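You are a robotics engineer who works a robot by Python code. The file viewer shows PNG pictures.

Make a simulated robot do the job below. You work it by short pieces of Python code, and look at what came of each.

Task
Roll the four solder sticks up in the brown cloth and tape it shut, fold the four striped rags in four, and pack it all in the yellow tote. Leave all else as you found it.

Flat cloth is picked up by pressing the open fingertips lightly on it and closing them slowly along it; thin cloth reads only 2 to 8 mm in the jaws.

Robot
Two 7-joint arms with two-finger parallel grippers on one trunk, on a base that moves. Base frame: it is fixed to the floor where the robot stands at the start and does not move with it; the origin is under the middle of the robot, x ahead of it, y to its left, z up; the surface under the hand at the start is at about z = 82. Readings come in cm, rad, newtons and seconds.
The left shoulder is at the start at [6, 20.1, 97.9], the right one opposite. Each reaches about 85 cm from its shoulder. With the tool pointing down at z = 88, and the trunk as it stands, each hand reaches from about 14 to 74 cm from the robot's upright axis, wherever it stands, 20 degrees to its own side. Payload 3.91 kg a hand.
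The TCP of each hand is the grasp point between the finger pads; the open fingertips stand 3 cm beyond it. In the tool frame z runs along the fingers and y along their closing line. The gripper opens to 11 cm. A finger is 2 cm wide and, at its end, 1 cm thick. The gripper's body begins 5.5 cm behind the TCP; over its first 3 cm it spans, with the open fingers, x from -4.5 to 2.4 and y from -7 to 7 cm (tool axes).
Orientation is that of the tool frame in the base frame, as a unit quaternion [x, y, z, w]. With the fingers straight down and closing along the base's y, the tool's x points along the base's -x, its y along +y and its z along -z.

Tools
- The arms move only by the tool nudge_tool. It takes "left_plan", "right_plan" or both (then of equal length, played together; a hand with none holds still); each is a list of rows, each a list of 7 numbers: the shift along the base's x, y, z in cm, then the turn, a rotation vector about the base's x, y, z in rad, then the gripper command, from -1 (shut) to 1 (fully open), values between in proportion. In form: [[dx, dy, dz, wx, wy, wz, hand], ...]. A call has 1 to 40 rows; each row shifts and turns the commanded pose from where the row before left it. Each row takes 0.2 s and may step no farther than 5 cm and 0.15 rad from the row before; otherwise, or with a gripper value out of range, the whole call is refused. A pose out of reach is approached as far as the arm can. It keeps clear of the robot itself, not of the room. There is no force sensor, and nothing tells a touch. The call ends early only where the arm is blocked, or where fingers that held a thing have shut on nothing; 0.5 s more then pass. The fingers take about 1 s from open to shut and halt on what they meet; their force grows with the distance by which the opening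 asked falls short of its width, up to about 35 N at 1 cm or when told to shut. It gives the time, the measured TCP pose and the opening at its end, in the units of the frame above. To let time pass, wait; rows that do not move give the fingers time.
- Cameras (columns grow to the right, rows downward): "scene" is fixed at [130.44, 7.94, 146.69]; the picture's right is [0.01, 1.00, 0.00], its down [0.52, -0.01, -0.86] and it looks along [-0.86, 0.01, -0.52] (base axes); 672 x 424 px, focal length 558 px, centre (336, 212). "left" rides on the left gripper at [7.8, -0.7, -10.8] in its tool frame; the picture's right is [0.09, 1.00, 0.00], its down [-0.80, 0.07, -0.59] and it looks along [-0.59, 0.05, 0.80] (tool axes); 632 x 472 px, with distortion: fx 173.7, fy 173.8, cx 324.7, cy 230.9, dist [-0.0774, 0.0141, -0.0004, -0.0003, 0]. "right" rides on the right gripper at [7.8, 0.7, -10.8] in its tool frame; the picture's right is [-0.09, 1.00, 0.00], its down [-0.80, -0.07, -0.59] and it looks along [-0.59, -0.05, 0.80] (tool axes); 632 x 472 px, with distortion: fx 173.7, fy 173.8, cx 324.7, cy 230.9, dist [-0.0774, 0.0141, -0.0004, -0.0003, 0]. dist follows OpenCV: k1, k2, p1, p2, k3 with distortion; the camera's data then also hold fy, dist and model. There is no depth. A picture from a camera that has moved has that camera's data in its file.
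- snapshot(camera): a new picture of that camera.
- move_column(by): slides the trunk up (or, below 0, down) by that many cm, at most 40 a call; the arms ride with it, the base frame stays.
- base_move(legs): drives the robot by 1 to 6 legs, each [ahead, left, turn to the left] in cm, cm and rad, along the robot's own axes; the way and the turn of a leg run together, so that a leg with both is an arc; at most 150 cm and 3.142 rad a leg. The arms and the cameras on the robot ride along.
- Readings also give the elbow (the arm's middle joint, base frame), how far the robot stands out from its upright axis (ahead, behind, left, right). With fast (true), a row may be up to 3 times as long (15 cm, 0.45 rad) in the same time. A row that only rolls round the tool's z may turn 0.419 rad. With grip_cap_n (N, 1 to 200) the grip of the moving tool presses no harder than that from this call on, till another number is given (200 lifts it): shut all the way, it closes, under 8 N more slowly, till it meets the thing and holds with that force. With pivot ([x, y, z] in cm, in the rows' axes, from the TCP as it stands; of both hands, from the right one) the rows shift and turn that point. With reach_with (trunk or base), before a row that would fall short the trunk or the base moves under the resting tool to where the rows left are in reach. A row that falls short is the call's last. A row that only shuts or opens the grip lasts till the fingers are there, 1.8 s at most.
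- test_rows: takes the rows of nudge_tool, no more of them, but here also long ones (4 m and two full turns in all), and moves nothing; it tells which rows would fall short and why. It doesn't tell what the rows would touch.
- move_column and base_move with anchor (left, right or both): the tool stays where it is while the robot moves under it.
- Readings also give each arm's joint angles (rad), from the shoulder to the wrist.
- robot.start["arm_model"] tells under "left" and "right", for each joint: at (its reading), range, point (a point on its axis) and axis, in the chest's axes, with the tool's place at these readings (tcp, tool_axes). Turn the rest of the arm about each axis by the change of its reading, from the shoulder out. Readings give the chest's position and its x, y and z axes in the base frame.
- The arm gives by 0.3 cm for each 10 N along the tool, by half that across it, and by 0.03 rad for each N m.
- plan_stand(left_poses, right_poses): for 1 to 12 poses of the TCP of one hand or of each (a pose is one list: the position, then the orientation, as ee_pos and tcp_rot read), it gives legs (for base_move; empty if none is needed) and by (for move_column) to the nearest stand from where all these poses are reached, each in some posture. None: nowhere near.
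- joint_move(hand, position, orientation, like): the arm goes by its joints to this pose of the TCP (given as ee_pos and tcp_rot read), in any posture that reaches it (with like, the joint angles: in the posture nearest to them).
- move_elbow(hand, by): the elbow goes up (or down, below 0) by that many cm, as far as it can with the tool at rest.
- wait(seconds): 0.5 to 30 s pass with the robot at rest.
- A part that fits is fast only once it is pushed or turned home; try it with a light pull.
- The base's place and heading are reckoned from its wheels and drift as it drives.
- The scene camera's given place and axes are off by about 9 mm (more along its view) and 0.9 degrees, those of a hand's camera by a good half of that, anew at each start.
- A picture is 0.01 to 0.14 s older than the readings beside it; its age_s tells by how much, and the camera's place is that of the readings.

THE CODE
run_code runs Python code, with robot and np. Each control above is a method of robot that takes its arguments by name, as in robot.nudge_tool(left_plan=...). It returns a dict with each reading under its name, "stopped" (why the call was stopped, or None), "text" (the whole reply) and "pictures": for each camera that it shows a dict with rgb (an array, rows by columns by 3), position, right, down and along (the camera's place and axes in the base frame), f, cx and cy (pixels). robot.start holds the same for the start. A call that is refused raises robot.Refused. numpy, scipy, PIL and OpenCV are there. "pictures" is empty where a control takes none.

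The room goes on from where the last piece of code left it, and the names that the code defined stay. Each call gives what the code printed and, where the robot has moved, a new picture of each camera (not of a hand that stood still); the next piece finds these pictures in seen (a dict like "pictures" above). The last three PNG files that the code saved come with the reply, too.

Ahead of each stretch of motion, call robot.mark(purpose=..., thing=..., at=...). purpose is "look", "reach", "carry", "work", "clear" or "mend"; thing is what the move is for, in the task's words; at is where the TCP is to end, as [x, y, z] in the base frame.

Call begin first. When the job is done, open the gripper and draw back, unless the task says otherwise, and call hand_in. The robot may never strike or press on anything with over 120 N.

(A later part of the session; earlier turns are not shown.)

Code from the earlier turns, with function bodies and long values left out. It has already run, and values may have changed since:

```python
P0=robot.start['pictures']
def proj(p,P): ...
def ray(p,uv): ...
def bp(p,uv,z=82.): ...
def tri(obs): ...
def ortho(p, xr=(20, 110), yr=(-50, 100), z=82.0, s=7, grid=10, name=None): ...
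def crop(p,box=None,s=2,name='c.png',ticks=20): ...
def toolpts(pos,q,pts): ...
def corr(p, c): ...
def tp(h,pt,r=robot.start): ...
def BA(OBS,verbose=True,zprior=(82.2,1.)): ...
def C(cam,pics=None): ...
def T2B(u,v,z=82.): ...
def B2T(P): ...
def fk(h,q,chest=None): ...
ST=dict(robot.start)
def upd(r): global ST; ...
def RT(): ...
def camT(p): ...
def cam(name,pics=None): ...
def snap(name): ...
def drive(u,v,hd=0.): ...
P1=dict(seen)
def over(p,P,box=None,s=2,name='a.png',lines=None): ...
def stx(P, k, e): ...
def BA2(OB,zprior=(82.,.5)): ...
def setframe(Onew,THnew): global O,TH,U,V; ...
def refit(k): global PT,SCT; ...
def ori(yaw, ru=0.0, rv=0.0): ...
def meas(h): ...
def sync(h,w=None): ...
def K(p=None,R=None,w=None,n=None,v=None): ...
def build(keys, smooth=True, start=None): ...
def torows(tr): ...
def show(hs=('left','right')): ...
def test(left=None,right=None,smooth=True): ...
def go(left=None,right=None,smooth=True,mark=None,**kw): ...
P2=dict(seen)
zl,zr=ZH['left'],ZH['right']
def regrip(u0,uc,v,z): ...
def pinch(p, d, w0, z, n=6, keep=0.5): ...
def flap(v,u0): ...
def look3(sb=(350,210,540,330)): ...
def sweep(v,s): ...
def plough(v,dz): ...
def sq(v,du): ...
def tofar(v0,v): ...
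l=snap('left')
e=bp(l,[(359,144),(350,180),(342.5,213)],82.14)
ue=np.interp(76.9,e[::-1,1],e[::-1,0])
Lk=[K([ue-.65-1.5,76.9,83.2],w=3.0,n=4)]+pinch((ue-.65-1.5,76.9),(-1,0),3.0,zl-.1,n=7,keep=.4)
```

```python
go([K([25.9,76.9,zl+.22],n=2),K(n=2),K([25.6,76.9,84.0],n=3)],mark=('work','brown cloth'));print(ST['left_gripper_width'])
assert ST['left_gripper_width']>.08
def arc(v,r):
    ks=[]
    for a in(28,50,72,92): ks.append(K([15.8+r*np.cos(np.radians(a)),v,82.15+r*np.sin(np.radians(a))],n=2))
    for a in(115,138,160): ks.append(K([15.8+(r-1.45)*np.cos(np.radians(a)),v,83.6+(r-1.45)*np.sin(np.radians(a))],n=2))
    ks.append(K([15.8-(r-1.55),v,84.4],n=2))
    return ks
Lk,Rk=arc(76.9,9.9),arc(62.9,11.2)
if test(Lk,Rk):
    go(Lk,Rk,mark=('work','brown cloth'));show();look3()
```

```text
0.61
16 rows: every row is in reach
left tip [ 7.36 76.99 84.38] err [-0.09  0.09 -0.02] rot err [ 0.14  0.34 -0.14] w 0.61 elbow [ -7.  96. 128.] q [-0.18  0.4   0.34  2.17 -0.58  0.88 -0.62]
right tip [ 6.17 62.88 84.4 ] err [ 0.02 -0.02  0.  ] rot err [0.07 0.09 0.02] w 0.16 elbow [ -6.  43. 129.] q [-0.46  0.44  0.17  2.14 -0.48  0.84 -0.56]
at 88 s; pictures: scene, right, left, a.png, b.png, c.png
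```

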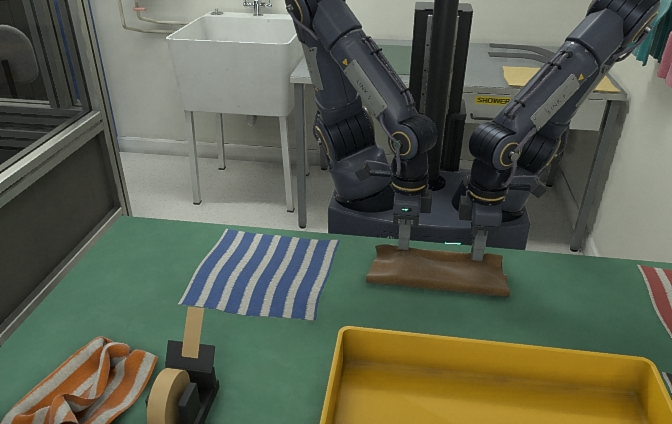

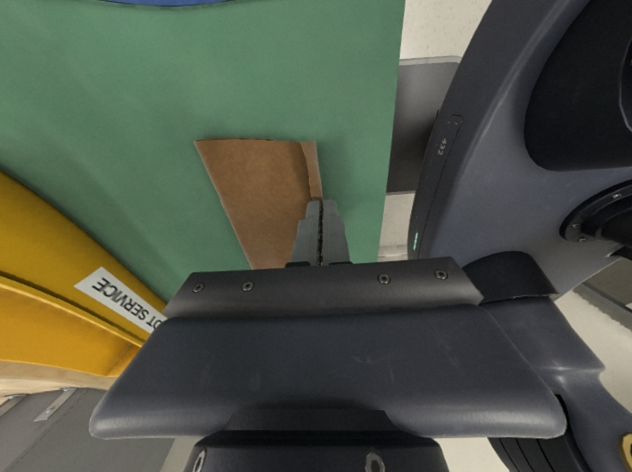

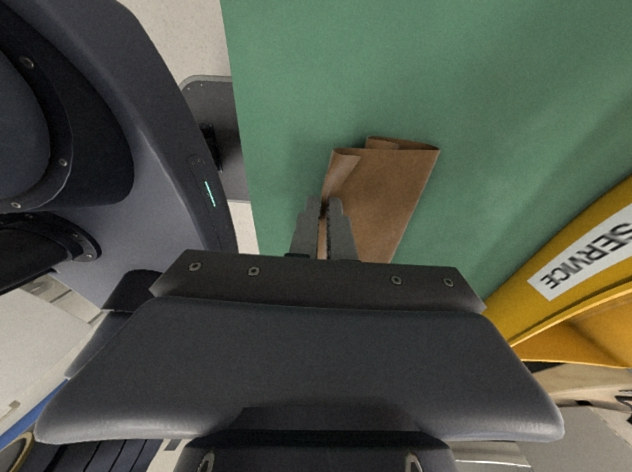

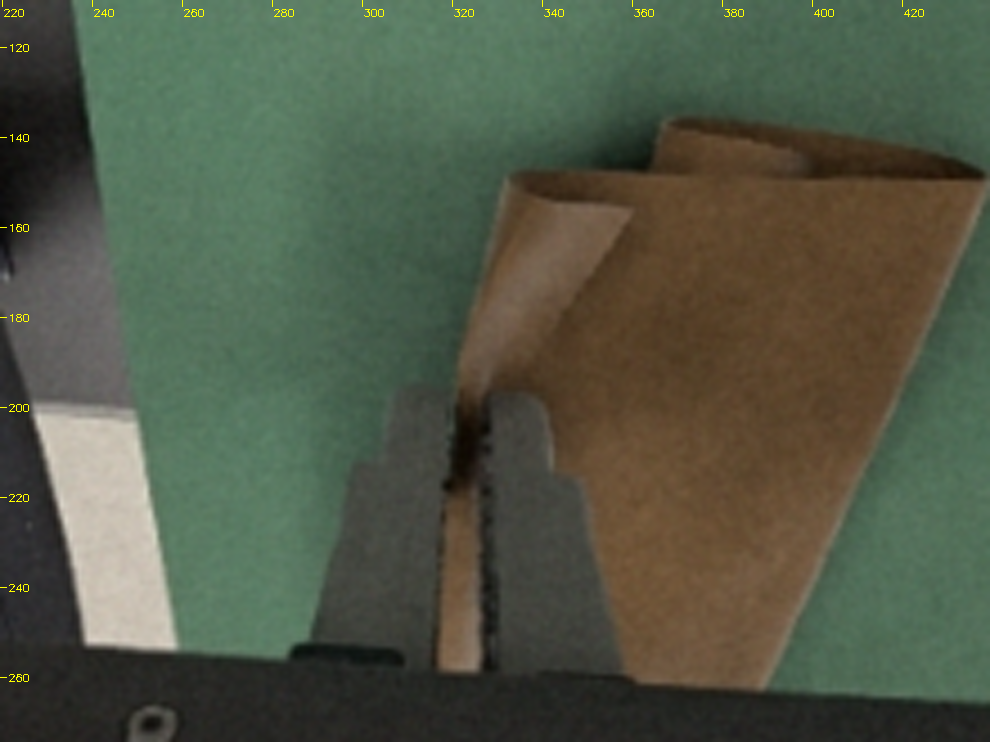

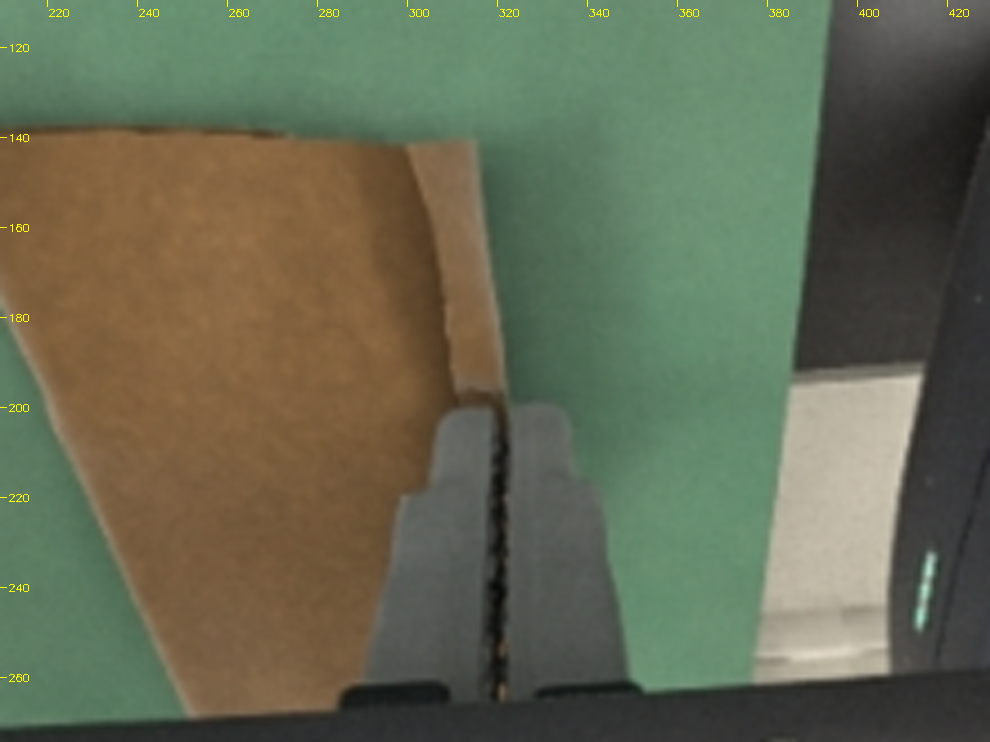

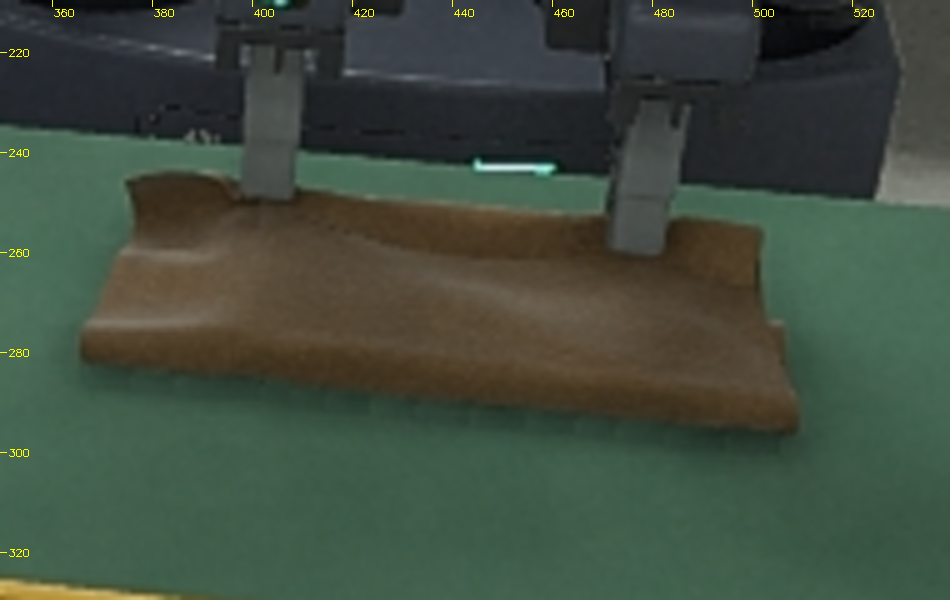

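```python
Lk=[K([7.4,76.9,zl+.9],n=2),K([7.45,76.9,zl+.22],n=2),K([6.9,76.9,zl+.2],w=1.8,n=3),K([4.6,76.9,zl+.18],n=5),K([4.0,76.9,zl+2.5],n=3)]
Rk=[K([6.1,62.9,zr+.9],n=2),K([6.15,62.9,zr+.24],n=2),K([5.4,62.9,zr+.22],w=1.8,n=3),K([4.2,62.9,zr+.2],n=5),K([3.7,62.9,zr+2.5],n=3)]
if test(Lk,Rk):
    go(Lk,Rk,mark=('work','brown cloth'));show();look3()
```

```text
15 rows: every row is in reach
left tip [ 3.99 76.96 84.55] err [-0.01  0.06  0.03] rot err [ 0.17 -0.15 -0.14] w 1.84 elbow [ -9.  97. 129.] q [-0.22  0.33  0.36  2.27 -0.56  0.85 -0.56]
right tip [ 3.72 62.9  84.54] err [ 0.02 -0.    0.08] rot err [0.32 0.03 0.02] w 1.84 elbow [ -8.  43. 129.] q [-0.5   0.4   0.19  2.21 -0.47  0.82 -0.52]
at 92 s; pictures: scene, right, left, a.png, b.png, c.png
```

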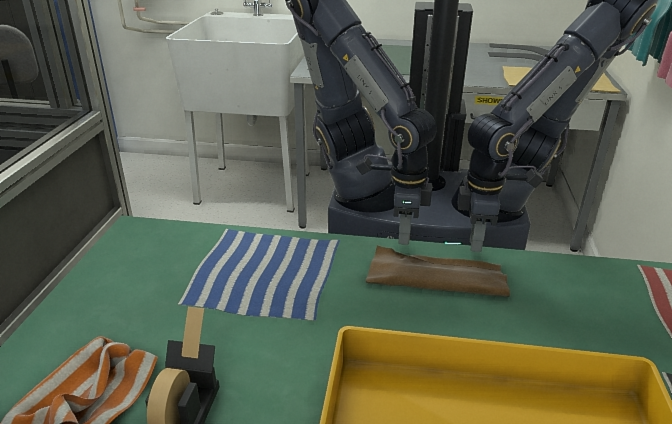

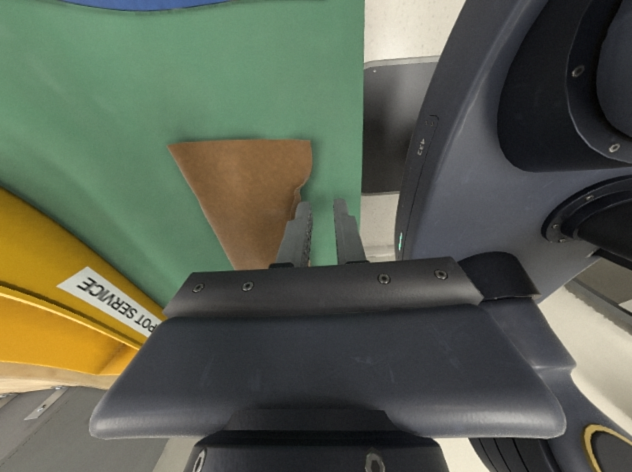

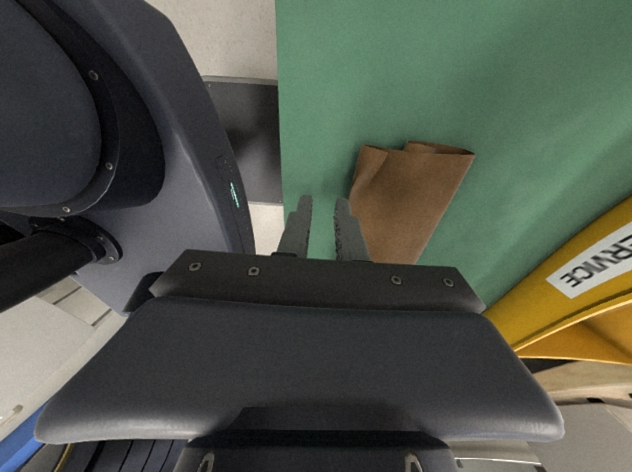

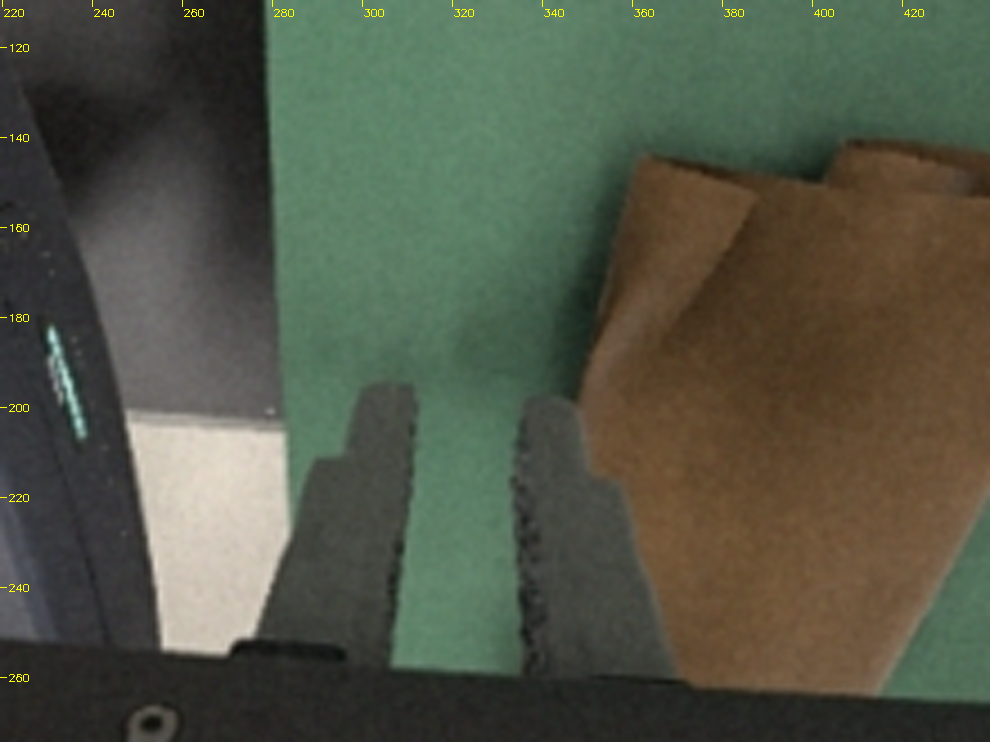

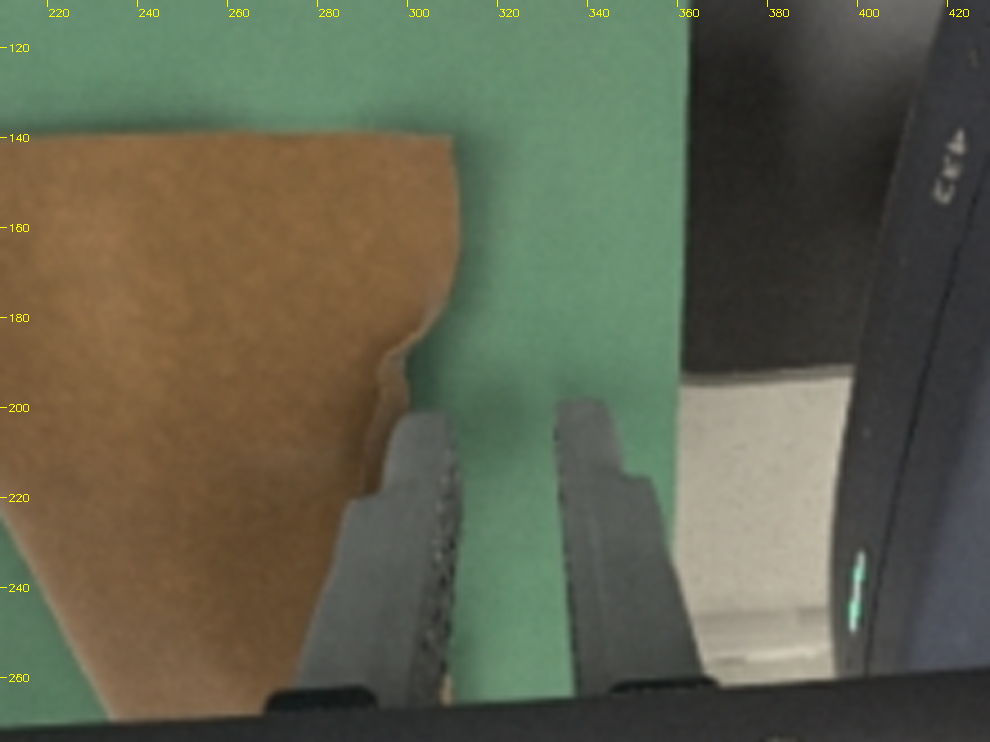

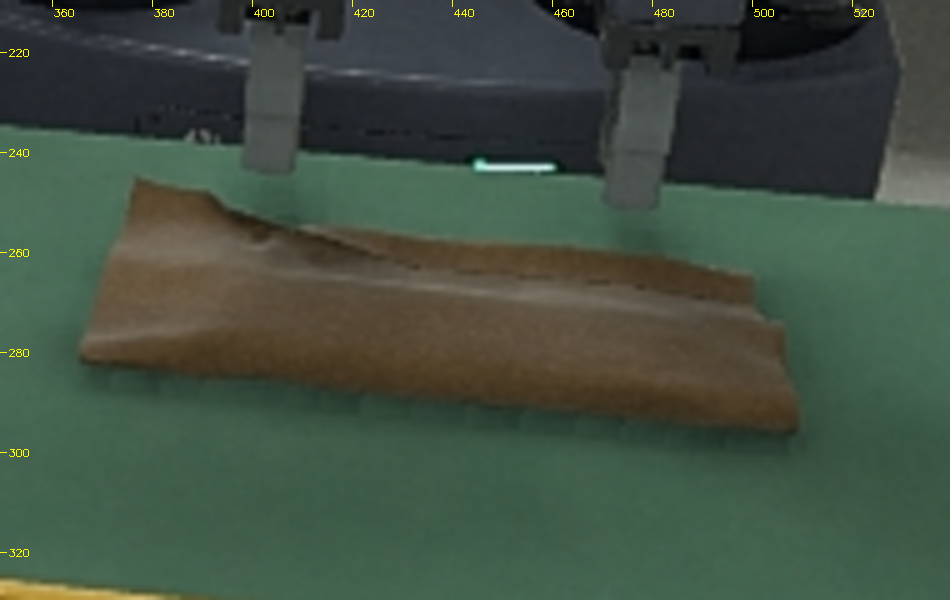

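```python
l,r_,s=snap('left'),snap('right'),snap('scene')
ortho(s,(0,20),(54,86),82.5,32,1,'a.png');ortho(l,(0,20),(64,88),82.5,32,1,'b.png');ortho(r_,(0,20),(52,76),82.5,32,1,'c.png')
```

```text
at 92 s; pictures: a.png, b.png, c.png
```

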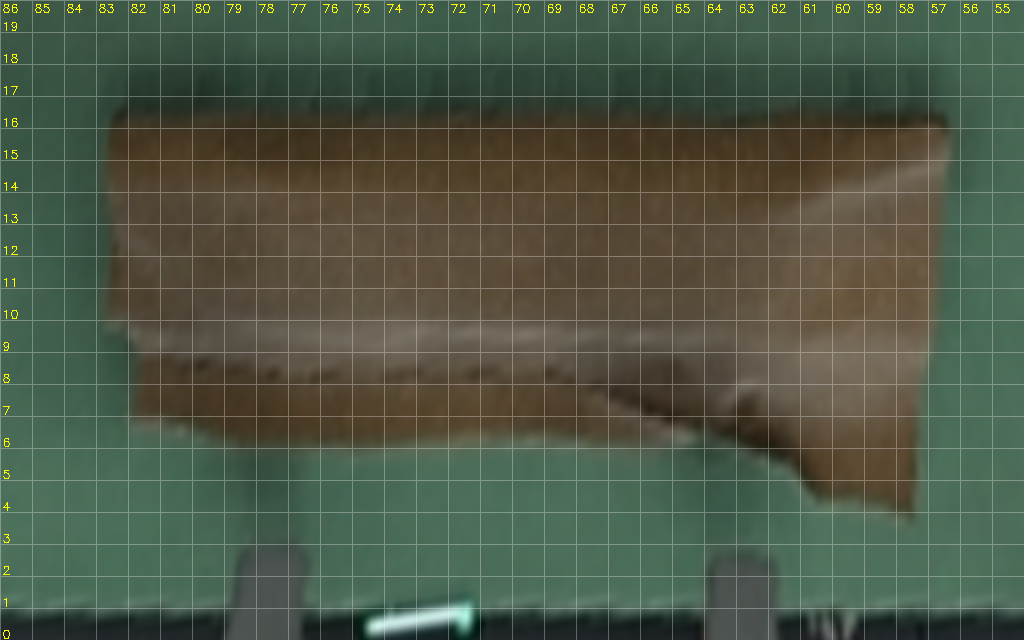

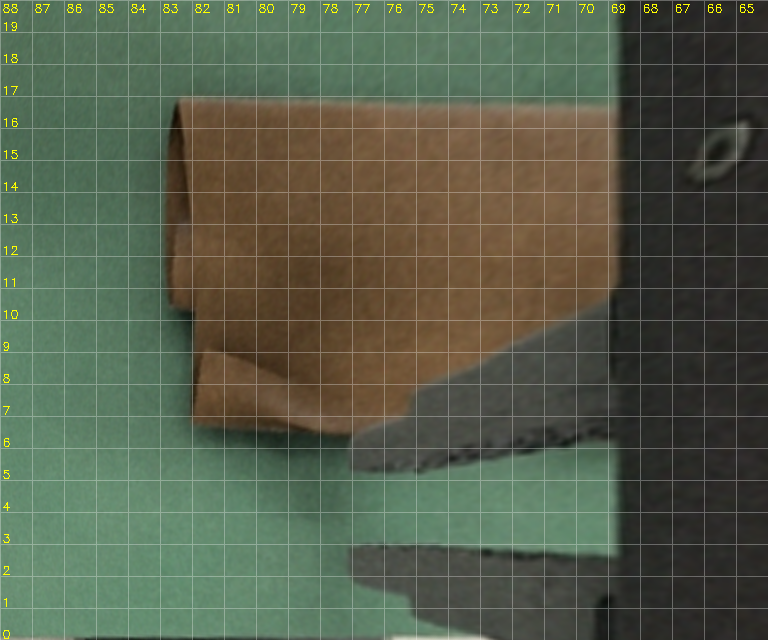

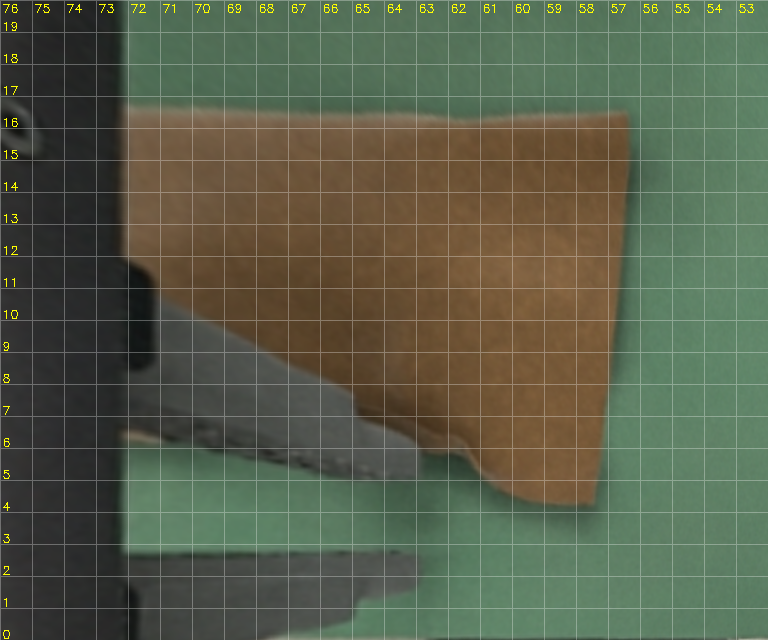

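```python
def unroll(v,up,z,d):
    c=up-1.75
    return [K([c,v,84.3],w=3.5,n=3),K([c,v,z+.6],n=2),K([c,v,z+.07],n=2),K([c-d,v,z+.07],n=7),K([c-d-.8,v,z+2.5],n=3)]
Lk,Rk=unroll(80.3,8.15,zl,4.0),unroll(68.2,7.7,zr,3.4)
if test(Lk,Rk):
    go(Lk,Rk,mark=('mend','brown cloth'));show();look3()
```

```text
17 rows: every row is in reach
left tip [ 1.53 80.38 84.53] err [-0.07  0.08  0.01] rot err [-0.01  0.16 -0.3 ] w 3.55 elbow [-13.  98. 129.] q [-0.15  0.2   0.35  2.38 -0.53  0.82 -0.67]
right tip [ 1.8  68.22 84.5 ] err [0.05 0.02 0.04] rot err [ 0.1  -0.24  0.02] w 3.46 elbow [ -7.  47. 129.] q [-0.66  0.5   0.2   2.15 -0.45  0.82 -0.36]
at 96 s; pictures: scene, right, left, a.png, b.png, c.png
```

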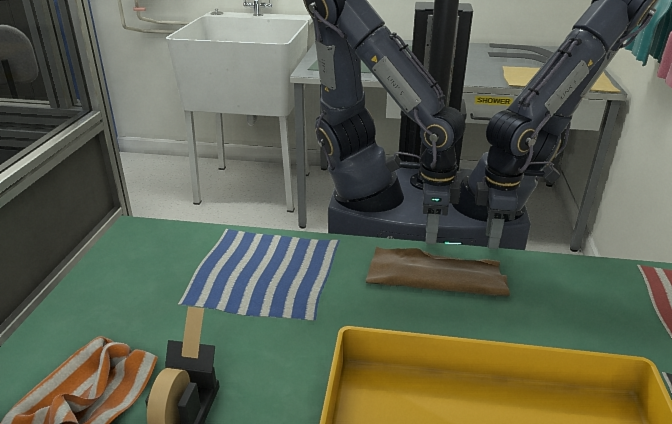

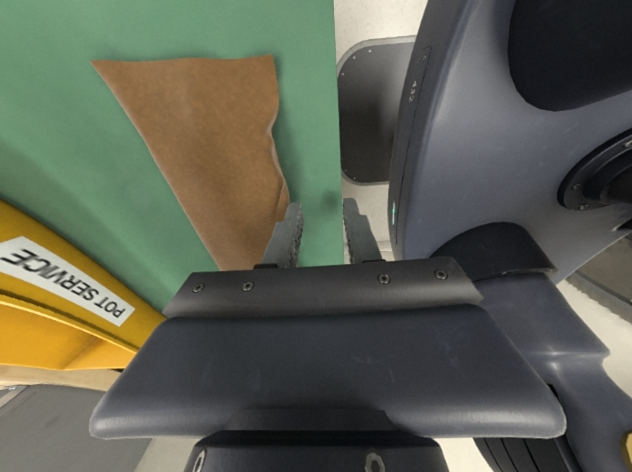

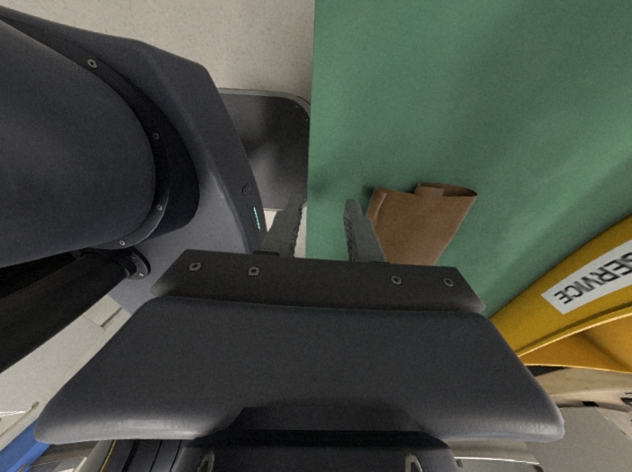

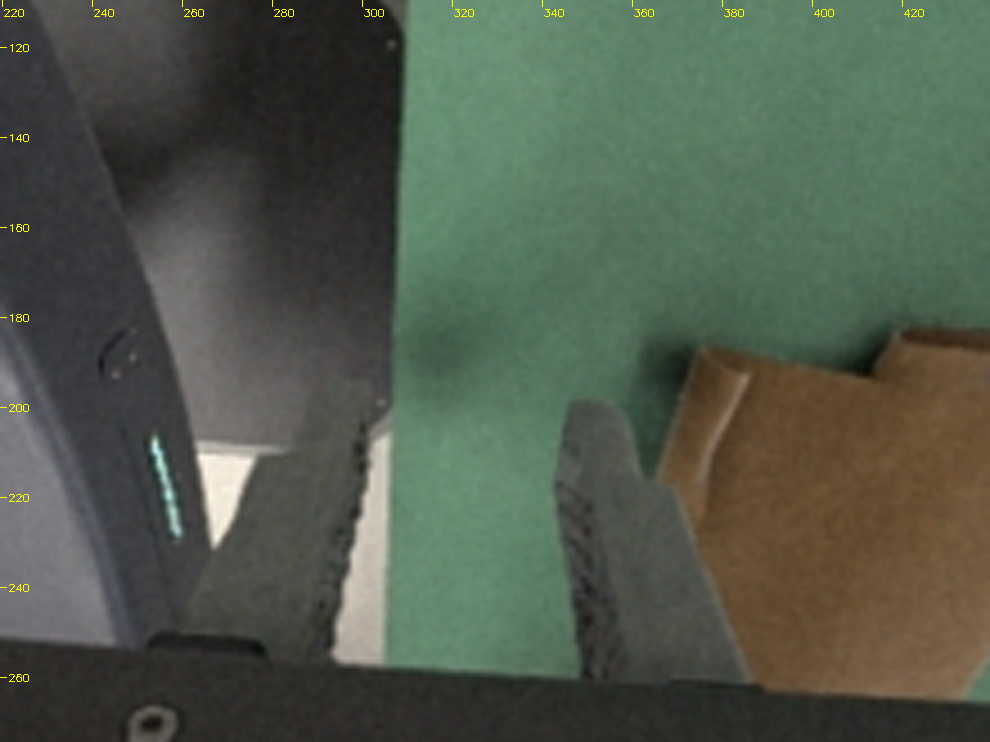

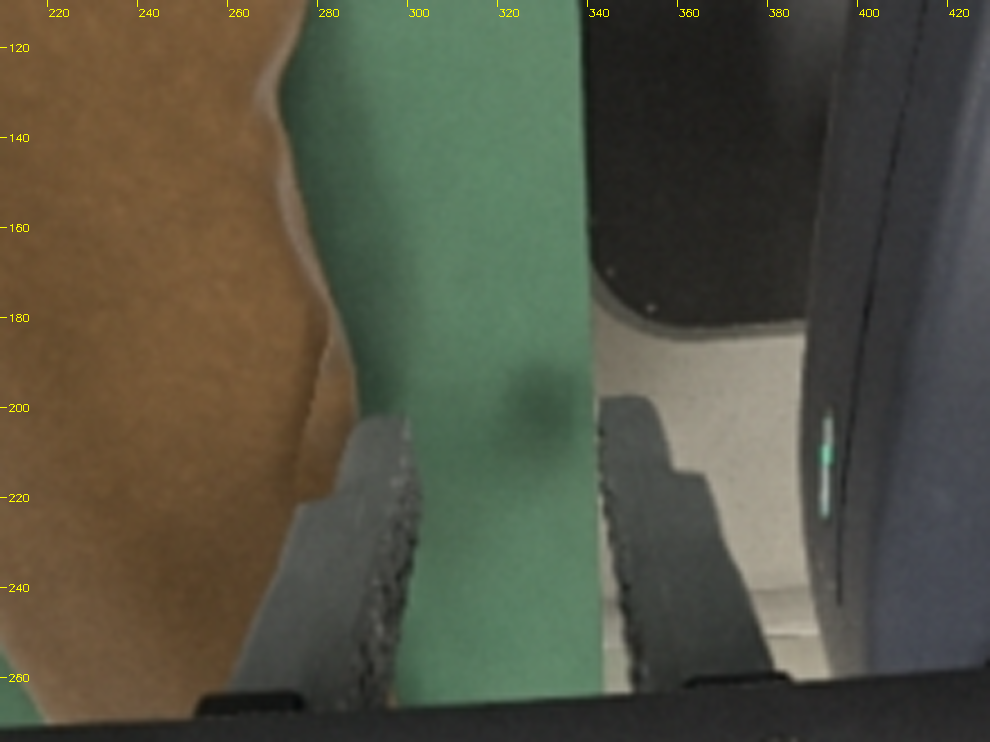

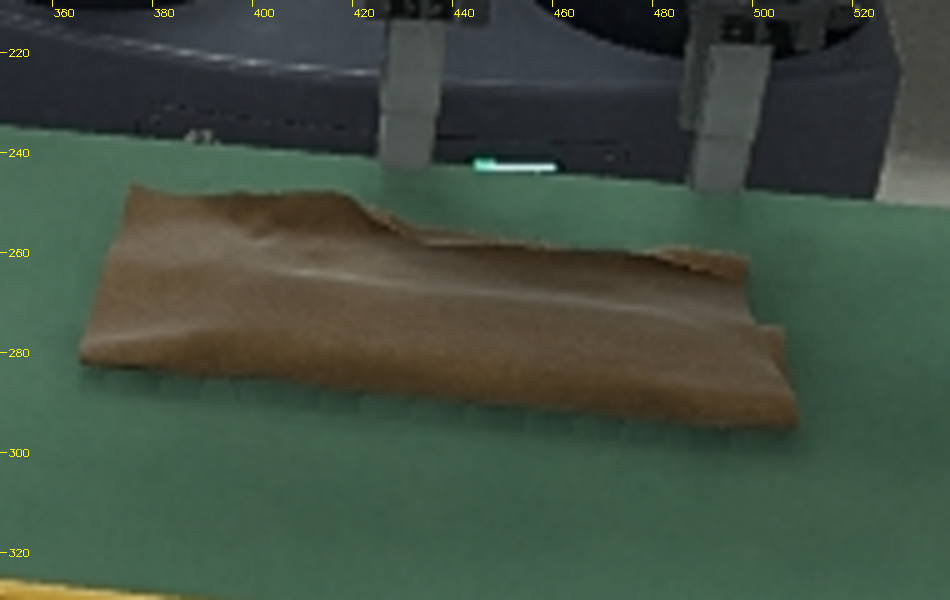

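```python
crop(P1['left'],(70,215,180,295),9,'a.png');crop(P2['left'],(0,270,130,370),8,'b.png');crop(P0['scene'],(140,295,240,424),7,'c.png')
s=cam('scene',P0)
for z in(89,90,91,92):
    X=bp(s,[(187,306),(203,307),(181,355.5),(197,357.5)],z);print(z,X[:,:2].round(2).tolist(),proj(cam('left',P1),X).round(1).tolist(),proj(cam('left',P2),X).round(1).tolist())
```

```text
89 [[35.04, 29.8], [34.88, 32.37], [45.3, 32.89], [45.33, 35.25]] [[88.7, 229.1], [97.6, 229.3], [122.1, 256.7], [129.4, 257.4]] [[-202.7, 302.1], [-146.8, 298.6], [2.3, 324.5], [22.1, 323.9]]
90 [[36.14, 30.36], [35.98, 32.88], [46.22, 33.39], [46.25, 35.72]] [[89.6, 234.6], [98.3, 234.8], [122.5, 261.2], [129.6, 261.9]] [[-204.5, 316.7], [-148.8, 312.2], [0.5, 333.5], [20.5, 332.7]]
91 [[37.23, 30.92], [37.08, 33.4], [47.14, 33.9], [47.17, 36.19]] [[90.4, 240.1], [99.0, 240.4], [122.9, 265.8], [129.9, 266.5]] [[-206.9, 331.7], [-151.3, 326.3], [-1.5, 342.9], [18.7, 341.7]]
92 [[38.33, 31.48], [38.18, 33.91], [48.06, 34.41], [48.09, 36.65]] [[91.3, 245.7], [99.7, 246.0], [123.3, 270.4], [130.3, 271.1]] [[-209.9, 347.2], [-154.4, 340.8], [-3.8, 352.5], [16.7, 351.1]]
at 96 s; pictures: a.png, b.png, c.png
```

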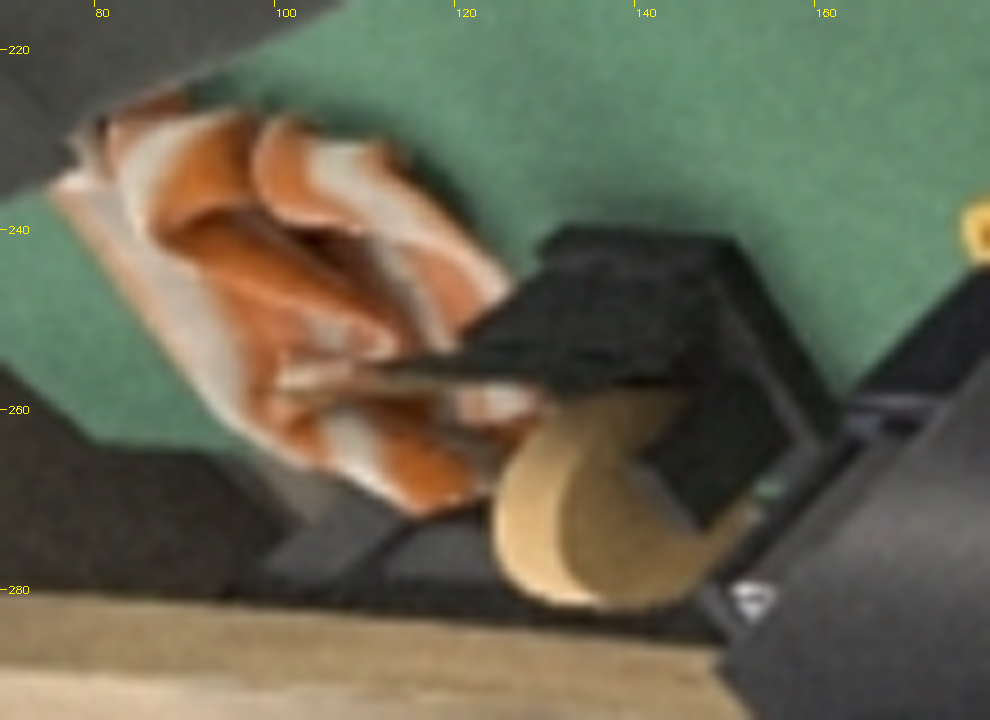

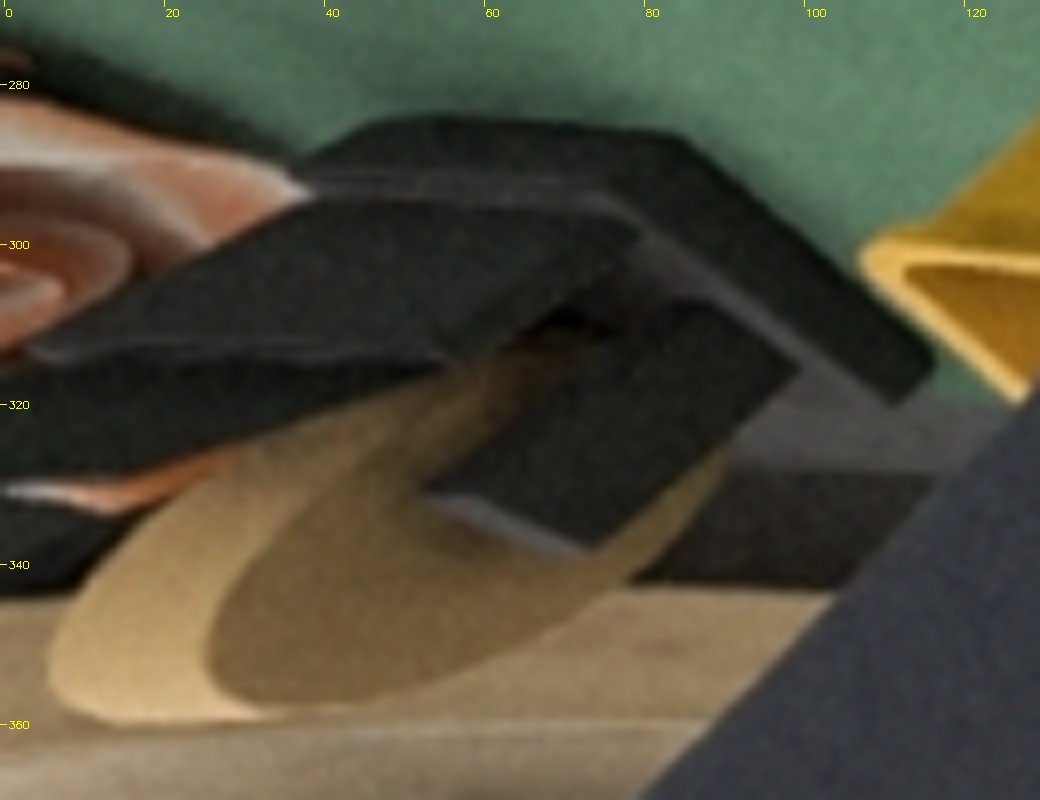

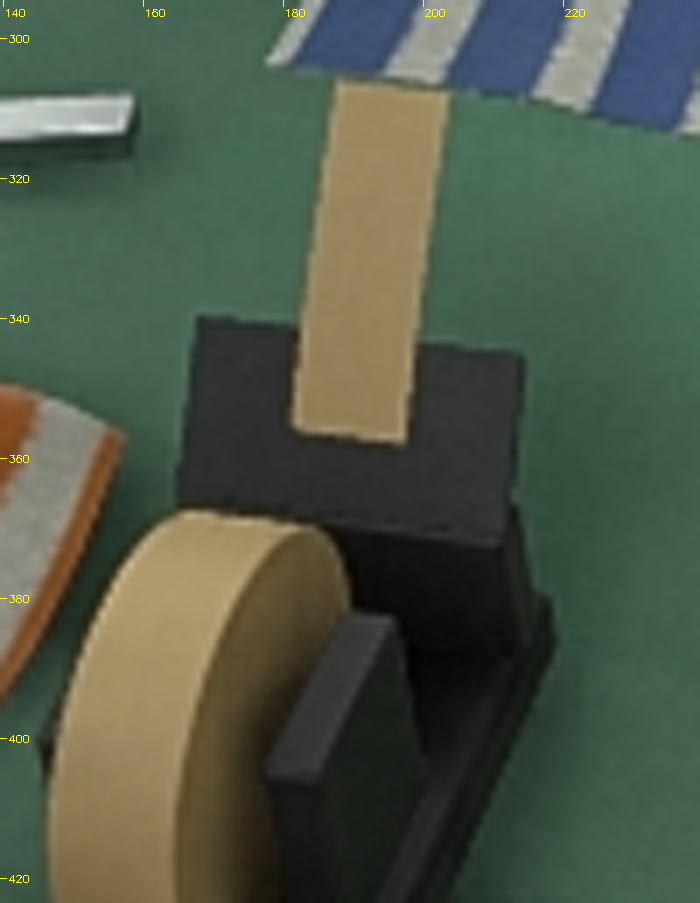

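```python
l1=cam('left',P1);l2=cam('left',P2)
for nm,uv,vt in(('tipR',(187,306),258.3),('tipL',(203,307),258.3),('rootR',(181,355.5),256.5),('rootL',(197,357.5),256.5),('ledgeFR',(167.5,339.5),256),('ledgeFL',(214,345),257),('ledgeBL',(211,372),256)):
    zs=np.arange(85,99,.05);X=np.array([bp(s,uv,z) for z in zs]);q=proj(l1,X);i=np.argmin(abs(q[:,1]-vt))
    print(nm,X[i],q[i],proj(l2,X[i][None])[0])
```

```text
tipR [40.79 32.74 94.25] [ 93.26 258.37] [-219.47  384.22]
tipL [40.6  35.05 94.2 ] [101.4  258.39] [-163.39  374.67]
rootR [45.26 32.86 88.95] [122.08 256.46] [  2.34 324.03]
rootL [45.14 35.16 88.8 ] [129.3  256.48] [ 22.44 322.17]
ledgeFR [43.92 30.52 90.4 ] [107.45 256.02] [-61.07 335.21]
ledgeFL [43.77 37.34 90.2 ] [129.46 257.07] [ 13.7  328.54]
ledgeBL [46.11 37.38 87.3 ] [141.62 255.97] [ 57.45 315.49]
at 96 s; pictures: none, as the robot has not moved
```

```python
TD=np.array([np.cos(np.radians(50)),0,-np.sin(np.radians(50))]);TIP=np.array([40.7,33.9,94.25])
Rk=[K([12,55,96],ori(90,0,-15),2.5),K(TIP-5*TD,ori(90,0,-40)),K(TIP+1.8*TD),K(TIP-5*TD),K([12,60,95]),K([3,69.9,84],ori(90,0,-45)),K([3,69.9,83.2],ori(90,0,-55)),K([-3.5,69.9,84],ori(90,0,-45)),K([-3.5,69.9,80.5])]
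Lk=[K([8,90,92])]+[K() for _ in Rk[1:]]
test(Lk,Rk)
test(Lk[:7],Rk[:7])
```

```text
48 rows: right hand would fall short: row 24 (row 24: the arm would meet the robot's body; short by 1.5 cm and 0.0 rad; the last pose is in reach with the trunk moved by -5.0 cm; with reach_with the robot looks for a place from which the rows are in reach)
44 rows: every row is in reach
at 96 s; pictures: scene
```

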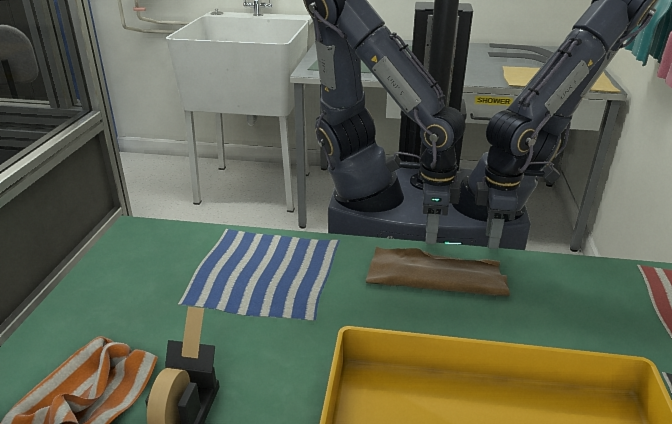

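```python
Rk=[K([4,65.5,89],ori(90,0,-5),3.2),K([19,46,97],ori(90,0,-28),2.8),K(TIP-6*TD,ori(90,0,-40),2.5),K(TIP-1.5*TD,n=3)]
Lk=[K([3,82,88]),K([7,86,90],w=1),K(),K()]
if test(Lk,Rk):
    go(Lk,Rk,mark=('reach','tape','right'));show()
    r_=snap('right');s=snap('scene')
    over(r_,[TIP+[0,dv,0]+t*TD for dv in(-1.2,1.2) for t in(0,2.5,5,7)],(240,90,400,270),5,'a.png');crop(s,(120,230,260,400),5,'b.png')
```

```text
20 rows: every row is in reach
left tip [ 6.93 85.99 90.02] err [-0.07 -0.01  0.02] rot err [ 0.05  0.41 -0.3 ] w 1.04 elbow [-16.  99. 130.] q [-0.01  0.09  0.28  2.16 -0.42  1.04 -1.05]
right tip [39.75 33.92 95.34] err [ 0.01  0.02 -0.06] rot err [-0.09  0.17  0.08] w 2.56 elbow [ -4.  36. 126.] q [ 0.1   0.46 -0.1   1.47 -0.23  0.47 -1.71]
at 100 s; pictures: scene, right, left, a.png, b.png
```

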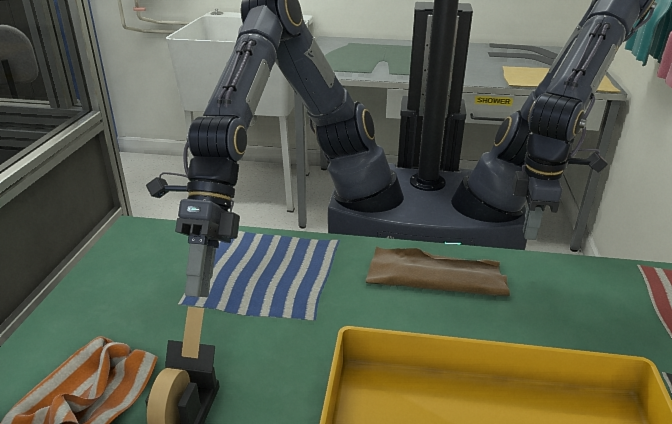

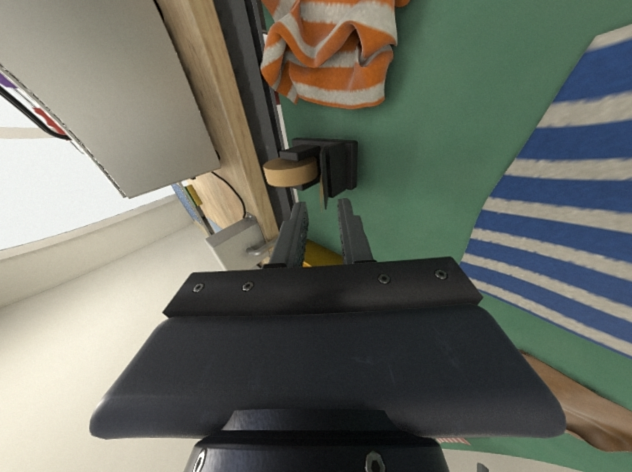

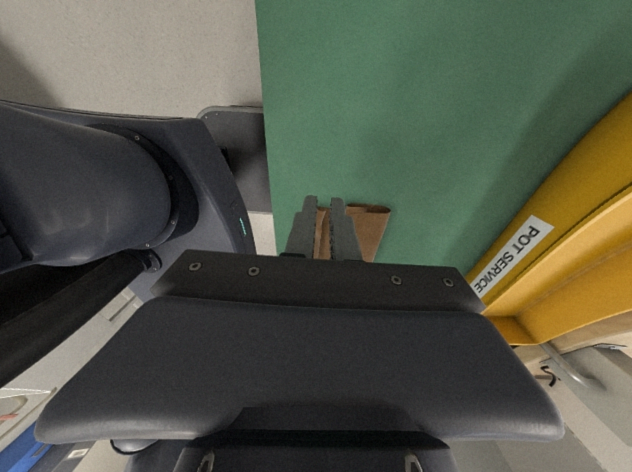

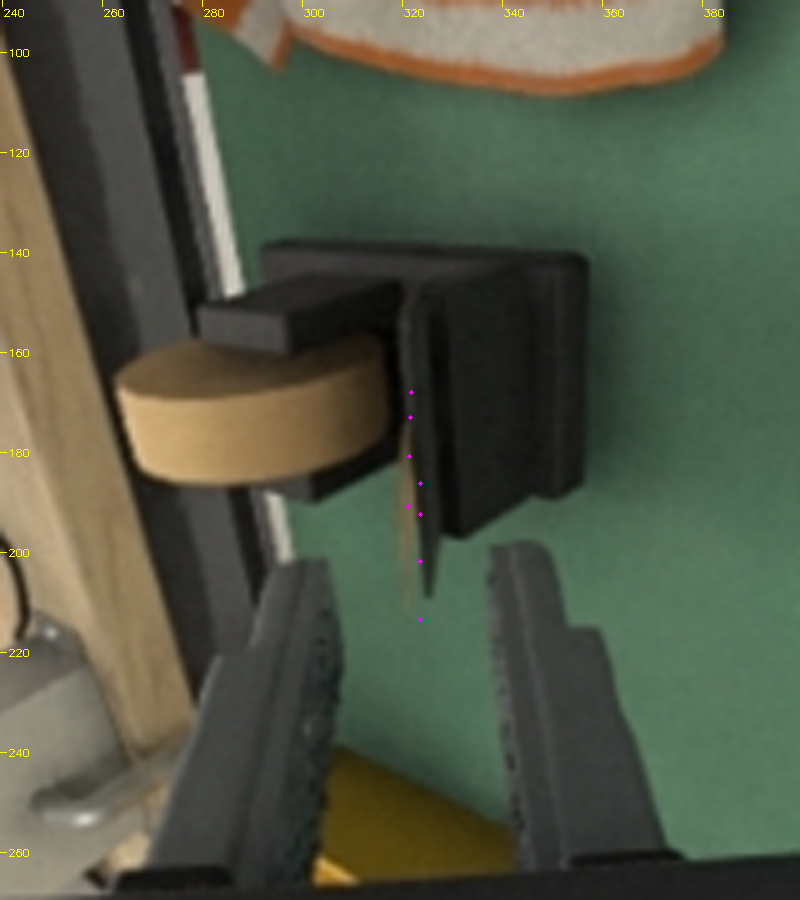

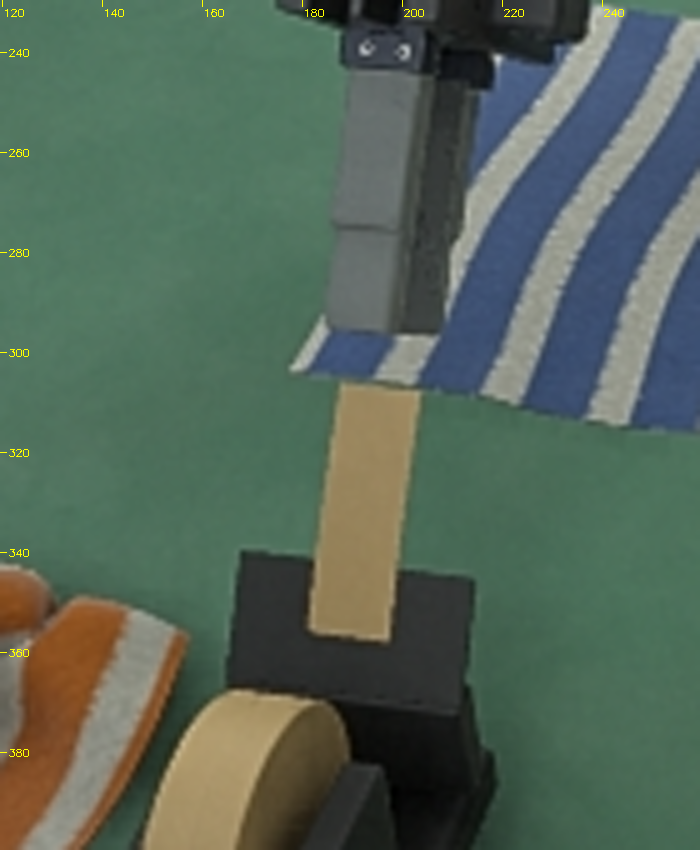

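```python
TN=np.array([np.sin(np.radians(50)),0,np.cos(np.radians(50))])
G=TIP+1.45*TD+.17*TN
go(right=[K(G,w=1.6,n=4),K(w=0,n=1),K(n=1)],mark=('reach','tape'));print(ST['right_gripper_width'])
go(right=[K(G+1.3*TN+.15*TD,ori(90,0,-32),n=3),K(G+2.6*TN+.1*TD,ori(90,0,-24),n=3),K(G+3.2*TN+[0,0,2],ori(90,0,-22),n=3)],mark=('work','tape'));show(['right'])
crop(snap('right'),(240,90,400,270),5,'a.png');crop(snap('scene'),(120,230,260,400),5,'b.png')
```

```text
0.14
right tip [44.22 33.96 97.35] err [0.01 0.06 0.04] rot err [-0.17 -0.09  0.07] w 0.14 elbow [  4.  38. 120.] q [ 0.06  0.77 -0.1   0.8  -0.23  1.15 -1.71]
at 105 s; pictures: scene, right, a.png, b.png
```

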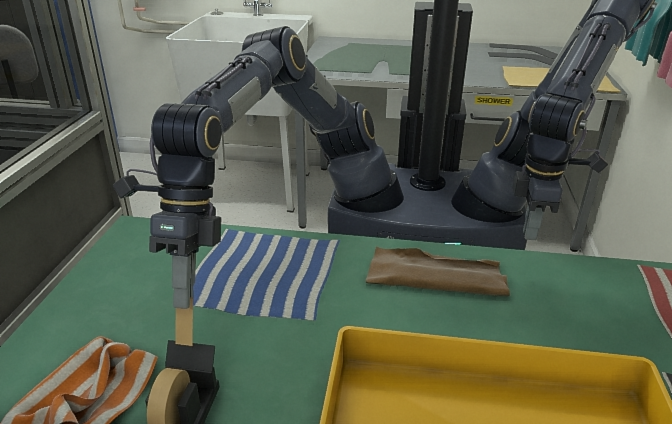

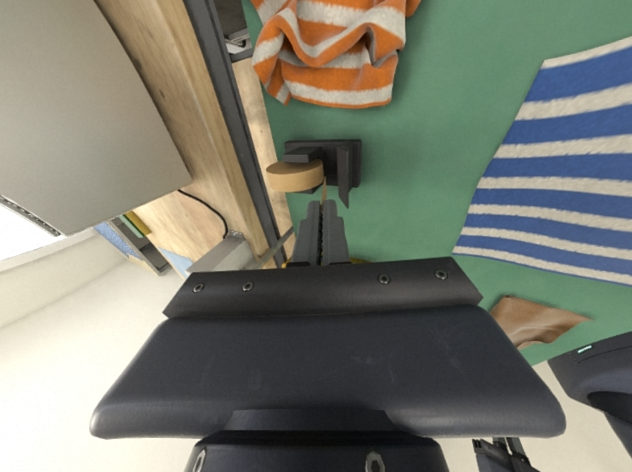

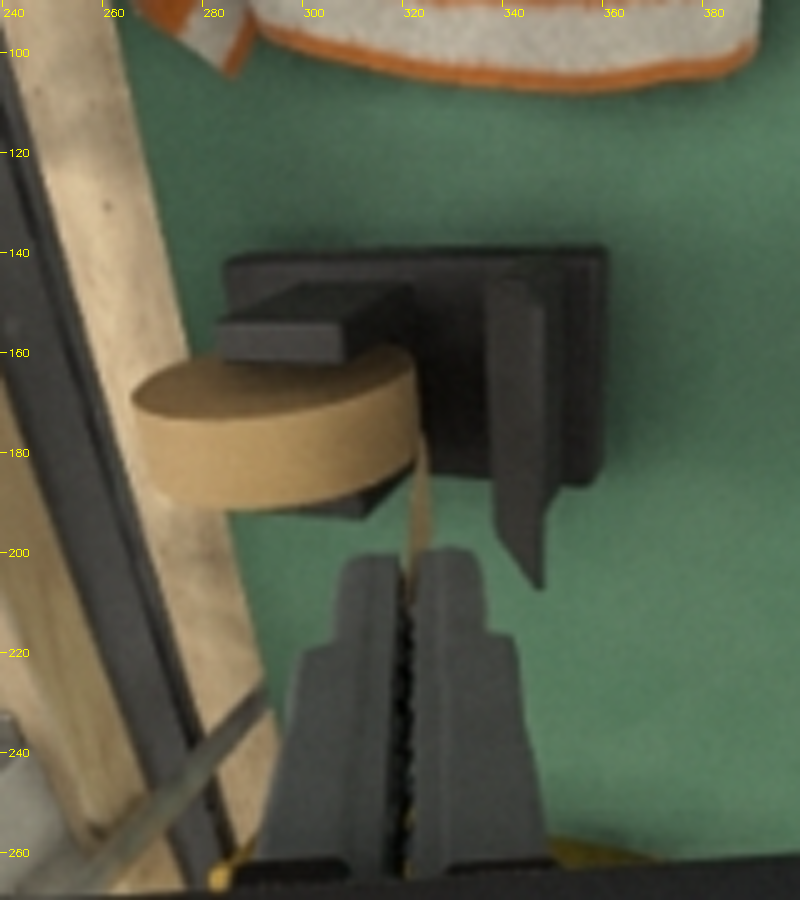

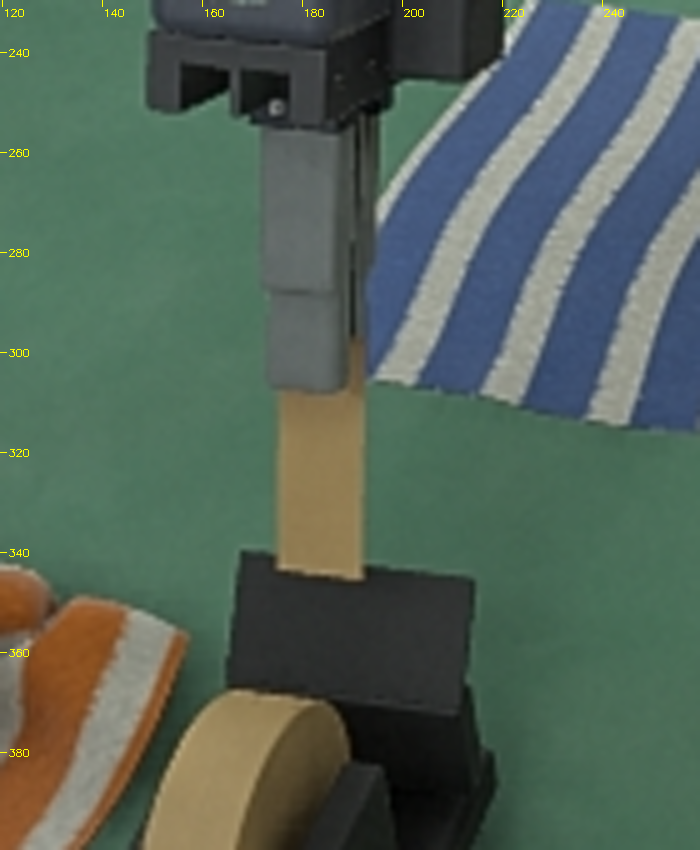

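```python
s=snap('scene');p,R,_=meas('right')
Ls=np.arange(3,8,.05);q=proj(s,p+Ls[:,None]*R[:,2]);i=np.argmin(abs(q[:,1]-344.5));print('free length',Ls[i],q[i])
Rk=[K([38,37,99],ori(90,0,-28)),K([14,60,95],ori(90,0,-42)),K([3.9,69.9,88],ori(90,0,-50))]
if test(right=Rk):
    go(right=Rk,mark=('carry','tape'));show(['right'])
    crop(snap('right'),(210,110,430,275),4.5,'a.png');crop(snap('scene'),(350,200,540,320),5,'b.png');crop(snap('left'),(220,110,440,275),4.5,'c.png')
```

```text
free length 5.499999999999991 [182.45 344.36]
20 rows: every row is in reach
right tip [ 3.91 69.98 88.02] err [0.01 0.08 0.02] rot err [-0.44 -0.   -0.26] w 0.14 elbow [-13.  55. 130.] q [-1.25  0.59  0.11  2.4  -1.41  1.    0.95]
at 109 s; pictures: scene, right, a.png, b.png, c.png
```

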